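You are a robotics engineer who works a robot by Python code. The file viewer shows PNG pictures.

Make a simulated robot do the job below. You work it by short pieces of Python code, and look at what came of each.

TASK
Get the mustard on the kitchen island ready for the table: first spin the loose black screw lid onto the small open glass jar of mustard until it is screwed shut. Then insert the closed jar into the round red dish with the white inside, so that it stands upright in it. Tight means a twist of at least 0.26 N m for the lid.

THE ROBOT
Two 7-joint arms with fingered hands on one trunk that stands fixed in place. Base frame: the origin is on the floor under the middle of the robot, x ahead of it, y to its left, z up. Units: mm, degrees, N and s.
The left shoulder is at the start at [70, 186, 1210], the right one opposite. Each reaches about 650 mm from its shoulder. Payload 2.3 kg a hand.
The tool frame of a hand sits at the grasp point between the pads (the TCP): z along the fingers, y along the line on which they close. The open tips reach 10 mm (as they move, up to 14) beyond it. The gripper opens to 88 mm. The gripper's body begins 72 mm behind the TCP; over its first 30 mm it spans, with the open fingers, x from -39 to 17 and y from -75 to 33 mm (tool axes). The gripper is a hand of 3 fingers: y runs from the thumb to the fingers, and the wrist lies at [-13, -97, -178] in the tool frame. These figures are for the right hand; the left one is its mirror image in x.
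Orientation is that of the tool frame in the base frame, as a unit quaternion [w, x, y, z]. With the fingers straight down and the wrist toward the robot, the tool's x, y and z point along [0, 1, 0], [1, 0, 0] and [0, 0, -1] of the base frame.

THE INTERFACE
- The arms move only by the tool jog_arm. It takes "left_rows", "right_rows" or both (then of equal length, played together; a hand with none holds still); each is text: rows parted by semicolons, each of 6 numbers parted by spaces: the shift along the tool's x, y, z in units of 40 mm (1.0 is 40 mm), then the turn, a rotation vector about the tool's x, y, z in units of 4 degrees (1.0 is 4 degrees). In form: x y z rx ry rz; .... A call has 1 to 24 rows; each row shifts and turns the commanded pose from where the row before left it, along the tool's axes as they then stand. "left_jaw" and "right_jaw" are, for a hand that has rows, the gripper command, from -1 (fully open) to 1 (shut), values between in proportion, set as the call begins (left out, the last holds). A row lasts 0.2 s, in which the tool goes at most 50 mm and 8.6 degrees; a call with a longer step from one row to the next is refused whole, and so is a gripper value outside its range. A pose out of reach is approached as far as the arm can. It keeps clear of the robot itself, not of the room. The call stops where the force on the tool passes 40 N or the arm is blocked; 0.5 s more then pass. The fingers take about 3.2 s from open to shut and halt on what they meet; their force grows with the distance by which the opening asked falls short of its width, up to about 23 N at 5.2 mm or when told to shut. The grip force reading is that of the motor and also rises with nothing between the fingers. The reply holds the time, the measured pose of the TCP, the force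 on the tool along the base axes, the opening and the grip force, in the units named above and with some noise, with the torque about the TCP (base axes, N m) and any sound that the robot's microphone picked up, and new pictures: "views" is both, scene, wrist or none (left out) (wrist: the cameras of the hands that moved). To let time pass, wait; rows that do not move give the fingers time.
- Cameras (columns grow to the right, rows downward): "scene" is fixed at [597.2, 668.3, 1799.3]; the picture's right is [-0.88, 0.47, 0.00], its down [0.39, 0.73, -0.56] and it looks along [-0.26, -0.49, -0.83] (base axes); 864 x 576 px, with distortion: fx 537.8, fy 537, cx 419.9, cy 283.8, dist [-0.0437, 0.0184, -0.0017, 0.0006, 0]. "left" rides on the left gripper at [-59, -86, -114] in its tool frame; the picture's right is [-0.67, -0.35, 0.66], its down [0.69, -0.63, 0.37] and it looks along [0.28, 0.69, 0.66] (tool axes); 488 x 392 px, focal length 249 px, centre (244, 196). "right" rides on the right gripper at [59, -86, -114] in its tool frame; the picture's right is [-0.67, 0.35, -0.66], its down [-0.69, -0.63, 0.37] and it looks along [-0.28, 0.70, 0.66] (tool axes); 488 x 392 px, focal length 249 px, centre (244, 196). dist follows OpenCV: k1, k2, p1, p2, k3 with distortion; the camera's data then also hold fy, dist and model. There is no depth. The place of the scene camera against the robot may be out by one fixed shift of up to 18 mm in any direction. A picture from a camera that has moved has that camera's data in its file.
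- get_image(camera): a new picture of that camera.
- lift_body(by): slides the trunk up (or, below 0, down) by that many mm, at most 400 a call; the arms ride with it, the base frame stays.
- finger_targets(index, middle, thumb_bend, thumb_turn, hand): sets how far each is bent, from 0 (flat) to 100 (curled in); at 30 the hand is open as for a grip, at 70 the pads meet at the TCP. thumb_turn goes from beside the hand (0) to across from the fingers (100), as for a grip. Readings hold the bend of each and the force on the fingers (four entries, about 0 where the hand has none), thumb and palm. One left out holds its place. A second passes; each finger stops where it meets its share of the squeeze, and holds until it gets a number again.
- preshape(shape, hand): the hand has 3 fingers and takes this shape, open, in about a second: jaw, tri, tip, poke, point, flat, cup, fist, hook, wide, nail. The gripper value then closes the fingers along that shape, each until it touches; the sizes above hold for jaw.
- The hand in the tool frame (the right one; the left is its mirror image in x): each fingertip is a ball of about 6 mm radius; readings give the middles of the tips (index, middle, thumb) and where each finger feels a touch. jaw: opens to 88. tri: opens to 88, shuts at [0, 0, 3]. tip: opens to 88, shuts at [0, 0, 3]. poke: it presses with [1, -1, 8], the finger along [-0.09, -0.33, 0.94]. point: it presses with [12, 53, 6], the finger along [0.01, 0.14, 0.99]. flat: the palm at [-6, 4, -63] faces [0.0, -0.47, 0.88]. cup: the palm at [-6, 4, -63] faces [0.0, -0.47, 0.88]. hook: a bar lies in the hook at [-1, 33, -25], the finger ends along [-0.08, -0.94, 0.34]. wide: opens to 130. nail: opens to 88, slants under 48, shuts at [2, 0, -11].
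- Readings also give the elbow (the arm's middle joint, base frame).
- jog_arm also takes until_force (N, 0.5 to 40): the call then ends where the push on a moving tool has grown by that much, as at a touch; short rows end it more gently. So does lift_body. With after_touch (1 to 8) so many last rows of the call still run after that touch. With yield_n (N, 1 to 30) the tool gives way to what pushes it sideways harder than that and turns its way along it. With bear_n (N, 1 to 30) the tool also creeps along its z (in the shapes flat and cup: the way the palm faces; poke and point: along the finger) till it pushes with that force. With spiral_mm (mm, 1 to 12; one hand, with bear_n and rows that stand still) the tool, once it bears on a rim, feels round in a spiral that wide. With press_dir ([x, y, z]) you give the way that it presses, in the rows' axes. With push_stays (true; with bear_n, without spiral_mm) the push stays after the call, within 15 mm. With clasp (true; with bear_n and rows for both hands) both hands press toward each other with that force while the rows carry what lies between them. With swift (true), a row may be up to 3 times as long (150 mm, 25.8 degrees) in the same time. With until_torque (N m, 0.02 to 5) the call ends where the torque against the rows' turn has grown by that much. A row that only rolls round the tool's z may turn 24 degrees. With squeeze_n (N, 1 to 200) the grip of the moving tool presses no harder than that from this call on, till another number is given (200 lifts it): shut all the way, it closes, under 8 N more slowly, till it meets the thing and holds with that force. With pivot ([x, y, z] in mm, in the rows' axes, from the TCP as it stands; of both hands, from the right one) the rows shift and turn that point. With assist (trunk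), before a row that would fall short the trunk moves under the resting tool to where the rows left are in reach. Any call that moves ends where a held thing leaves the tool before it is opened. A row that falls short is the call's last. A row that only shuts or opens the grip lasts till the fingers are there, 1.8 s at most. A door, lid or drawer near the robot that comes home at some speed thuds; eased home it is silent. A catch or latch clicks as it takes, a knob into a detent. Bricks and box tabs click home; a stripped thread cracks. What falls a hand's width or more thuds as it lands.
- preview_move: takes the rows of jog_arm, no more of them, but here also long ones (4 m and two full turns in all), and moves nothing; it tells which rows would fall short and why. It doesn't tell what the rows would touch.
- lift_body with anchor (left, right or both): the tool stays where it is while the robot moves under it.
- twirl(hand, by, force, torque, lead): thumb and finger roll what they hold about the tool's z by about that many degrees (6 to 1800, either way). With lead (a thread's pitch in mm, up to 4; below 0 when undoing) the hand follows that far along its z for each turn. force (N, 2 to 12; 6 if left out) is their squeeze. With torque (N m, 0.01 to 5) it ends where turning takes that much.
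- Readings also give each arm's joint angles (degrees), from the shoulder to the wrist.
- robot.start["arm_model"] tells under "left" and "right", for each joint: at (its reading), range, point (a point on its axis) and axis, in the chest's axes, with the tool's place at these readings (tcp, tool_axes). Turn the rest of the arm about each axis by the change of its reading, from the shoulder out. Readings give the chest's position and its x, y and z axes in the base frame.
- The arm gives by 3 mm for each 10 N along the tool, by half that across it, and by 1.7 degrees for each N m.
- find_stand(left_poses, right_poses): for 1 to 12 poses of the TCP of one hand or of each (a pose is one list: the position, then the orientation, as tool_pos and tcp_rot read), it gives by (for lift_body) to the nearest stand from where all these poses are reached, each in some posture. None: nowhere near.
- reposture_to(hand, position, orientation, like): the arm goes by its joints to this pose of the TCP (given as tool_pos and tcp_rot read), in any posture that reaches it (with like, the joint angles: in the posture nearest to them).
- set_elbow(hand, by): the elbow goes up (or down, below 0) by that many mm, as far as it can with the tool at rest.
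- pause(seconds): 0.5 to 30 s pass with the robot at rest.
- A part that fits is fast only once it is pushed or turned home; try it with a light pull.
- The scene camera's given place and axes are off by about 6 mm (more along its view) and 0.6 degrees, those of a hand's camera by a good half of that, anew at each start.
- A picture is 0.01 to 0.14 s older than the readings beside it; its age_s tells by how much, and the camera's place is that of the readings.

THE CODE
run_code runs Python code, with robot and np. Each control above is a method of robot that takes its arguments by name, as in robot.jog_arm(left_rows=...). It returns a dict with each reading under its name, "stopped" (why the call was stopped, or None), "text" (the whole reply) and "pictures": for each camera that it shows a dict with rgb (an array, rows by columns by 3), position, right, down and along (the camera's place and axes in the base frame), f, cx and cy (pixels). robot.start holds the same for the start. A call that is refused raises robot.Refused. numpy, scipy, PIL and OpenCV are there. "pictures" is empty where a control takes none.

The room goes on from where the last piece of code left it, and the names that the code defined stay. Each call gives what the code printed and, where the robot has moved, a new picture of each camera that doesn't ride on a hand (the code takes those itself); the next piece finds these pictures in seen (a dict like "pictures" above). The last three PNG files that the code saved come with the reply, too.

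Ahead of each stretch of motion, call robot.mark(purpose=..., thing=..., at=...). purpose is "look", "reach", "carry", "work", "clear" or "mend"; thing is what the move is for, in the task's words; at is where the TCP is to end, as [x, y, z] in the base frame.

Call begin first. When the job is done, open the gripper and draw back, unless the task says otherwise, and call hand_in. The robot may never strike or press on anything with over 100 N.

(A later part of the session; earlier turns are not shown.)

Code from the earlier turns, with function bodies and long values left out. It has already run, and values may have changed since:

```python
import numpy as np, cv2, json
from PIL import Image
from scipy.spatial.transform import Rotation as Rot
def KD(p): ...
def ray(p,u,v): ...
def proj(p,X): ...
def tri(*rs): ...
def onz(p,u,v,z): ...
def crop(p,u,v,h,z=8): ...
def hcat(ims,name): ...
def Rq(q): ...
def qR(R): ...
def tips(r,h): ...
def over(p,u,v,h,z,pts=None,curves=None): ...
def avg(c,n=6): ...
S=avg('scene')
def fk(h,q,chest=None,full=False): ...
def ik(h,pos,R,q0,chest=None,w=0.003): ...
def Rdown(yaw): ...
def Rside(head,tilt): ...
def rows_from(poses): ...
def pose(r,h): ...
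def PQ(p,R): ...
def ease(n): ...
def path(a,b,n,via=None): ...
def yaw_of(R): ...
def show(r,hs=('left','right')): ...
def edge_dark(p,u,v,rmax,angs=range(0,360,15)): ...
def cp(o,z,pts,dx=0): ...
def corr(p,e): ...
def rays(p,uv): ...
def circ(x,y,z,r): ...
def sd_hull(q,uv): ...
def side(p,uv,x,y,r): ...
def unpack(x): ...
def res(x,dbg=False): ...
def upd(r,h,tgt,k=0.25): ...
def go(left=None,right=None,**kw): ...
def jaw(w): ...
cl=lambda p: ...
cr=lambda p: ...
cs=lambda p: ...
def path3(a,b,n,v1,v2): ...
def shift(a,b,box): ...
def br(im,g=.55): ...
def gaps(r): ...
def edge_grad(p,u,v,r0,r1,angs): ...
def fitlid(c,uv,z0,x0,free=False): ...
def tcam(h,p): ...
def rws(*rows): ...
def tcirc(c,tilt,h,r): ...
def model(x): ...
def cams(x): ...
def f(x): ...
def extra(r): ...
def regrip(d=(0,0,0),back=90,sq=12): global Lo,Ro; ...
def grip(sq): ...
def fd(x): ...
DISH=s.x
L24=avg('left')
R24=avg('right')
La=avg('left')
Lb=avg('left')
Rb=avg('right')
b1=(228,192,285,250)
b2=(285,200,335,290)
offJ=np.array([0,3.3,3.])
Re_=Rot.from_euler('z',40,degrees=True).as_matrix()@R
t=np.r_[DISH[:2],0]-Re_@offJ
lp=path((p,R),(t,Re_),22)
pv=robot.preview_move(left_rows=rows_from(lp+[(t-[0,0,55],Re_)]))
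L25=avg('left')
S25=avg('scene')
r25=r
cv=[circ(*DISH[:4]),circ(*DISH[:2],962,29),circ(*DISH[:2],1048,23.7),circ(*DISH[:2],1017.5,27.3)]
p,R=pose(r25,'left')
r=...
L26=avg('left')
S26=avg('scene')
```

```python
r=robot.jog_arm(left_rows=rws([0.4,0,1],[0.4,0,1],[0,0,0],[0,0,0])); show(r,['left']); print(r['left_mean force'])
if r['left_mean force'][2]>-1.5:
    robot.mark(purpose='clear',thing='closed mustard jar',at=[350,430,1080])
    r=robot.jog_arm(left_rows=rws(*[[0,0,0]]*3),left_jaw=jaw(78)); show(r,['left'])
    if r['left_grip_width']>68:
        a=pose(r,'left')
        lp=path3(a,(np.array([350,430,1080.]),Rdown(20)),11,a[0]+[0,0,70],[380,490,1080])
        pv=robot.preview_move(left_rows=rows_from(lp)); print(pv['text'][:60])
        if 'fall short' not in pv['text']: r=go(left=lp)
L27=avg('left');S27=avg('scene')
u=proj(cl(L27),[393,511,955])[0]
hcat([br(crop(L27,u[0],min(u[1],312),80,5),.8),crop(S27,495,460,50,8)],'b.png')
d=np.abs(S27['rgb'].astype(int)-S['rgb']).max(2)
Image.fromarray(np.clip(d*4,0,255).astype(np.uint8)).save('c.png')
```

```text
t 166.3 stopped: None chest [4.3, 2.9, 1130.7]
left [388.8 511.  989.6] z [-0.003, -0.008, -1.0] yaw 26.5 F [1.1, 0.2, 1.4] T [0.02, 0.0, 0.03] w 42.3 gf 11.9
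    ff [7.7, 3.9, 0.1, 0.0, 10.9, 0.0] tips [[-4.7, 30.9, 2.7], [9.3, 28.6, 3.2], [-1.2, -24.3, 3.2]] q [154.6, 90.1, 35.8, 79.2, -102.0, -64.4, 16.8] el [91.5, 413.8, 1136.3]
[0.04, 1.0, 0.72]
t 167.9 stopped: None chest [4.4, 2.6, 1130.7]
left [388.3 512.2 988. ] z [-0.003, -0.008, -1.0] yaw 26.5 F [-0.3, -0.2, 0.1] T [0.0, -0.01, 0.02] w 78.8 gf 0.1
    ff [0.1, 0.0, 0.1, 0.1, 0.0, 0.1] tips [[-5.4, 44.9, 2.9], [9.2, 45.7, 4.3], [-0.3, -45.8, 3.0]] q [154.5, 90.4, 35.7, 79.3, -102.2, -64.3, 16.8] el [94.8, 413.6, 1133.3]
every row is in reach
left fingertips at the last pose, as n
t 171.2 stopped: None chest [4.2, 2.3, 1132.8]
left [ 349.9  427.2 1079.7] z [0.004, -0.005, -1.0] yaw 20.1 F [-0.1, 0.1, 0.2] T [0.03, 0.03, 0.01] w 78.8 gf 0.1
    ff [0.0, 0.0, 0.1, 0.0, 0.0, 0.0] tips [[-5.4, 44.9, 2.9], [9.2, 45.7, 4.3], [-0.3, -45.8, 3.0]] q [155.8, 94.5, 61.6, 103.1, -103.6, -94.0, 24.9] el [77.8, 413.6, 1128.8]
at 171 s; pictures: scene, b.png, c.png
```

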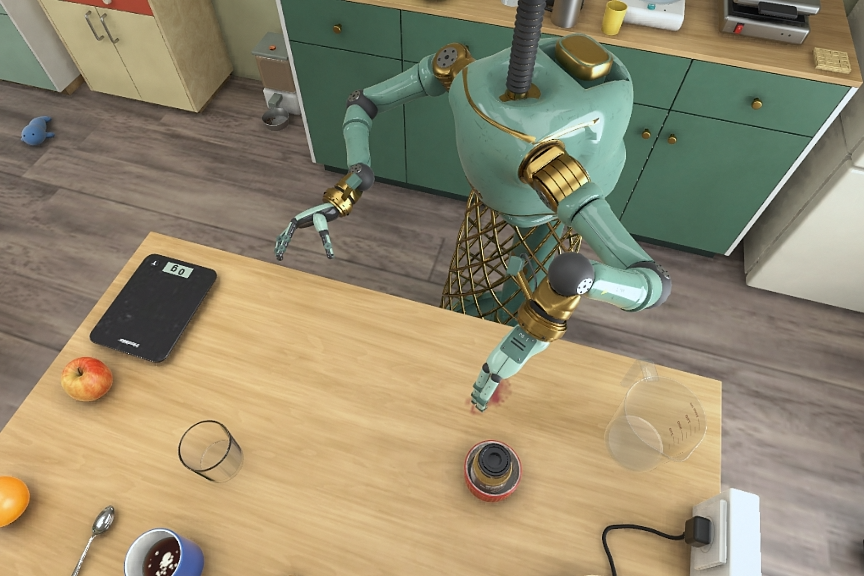

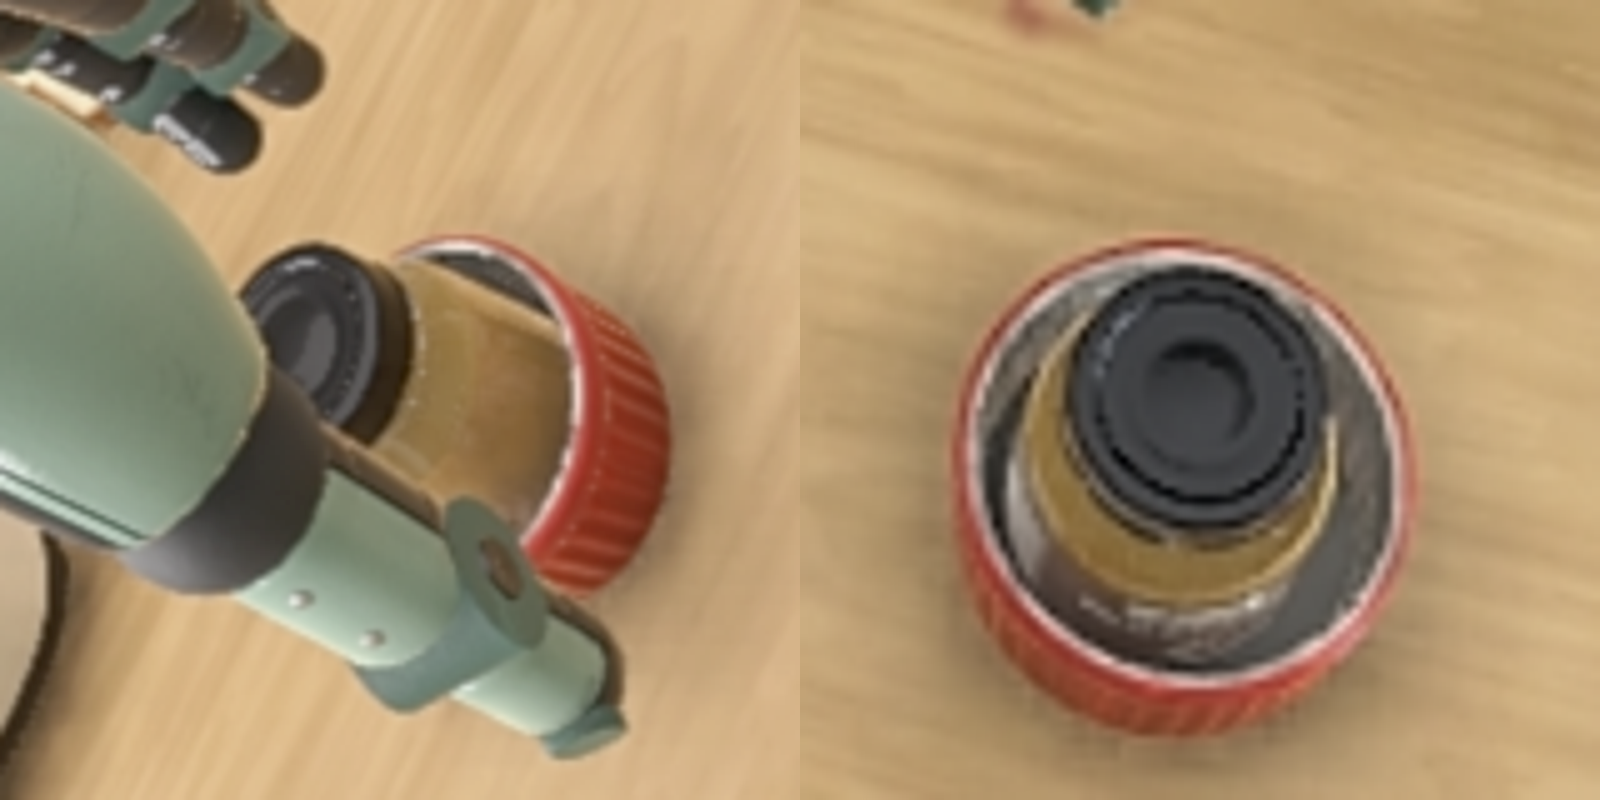

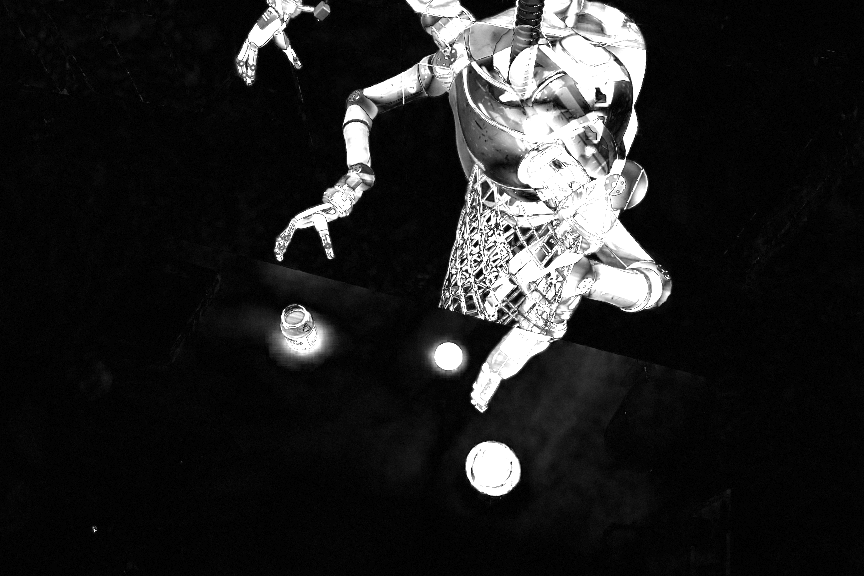

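Request:
hand_in()

```text
Handed in.
```

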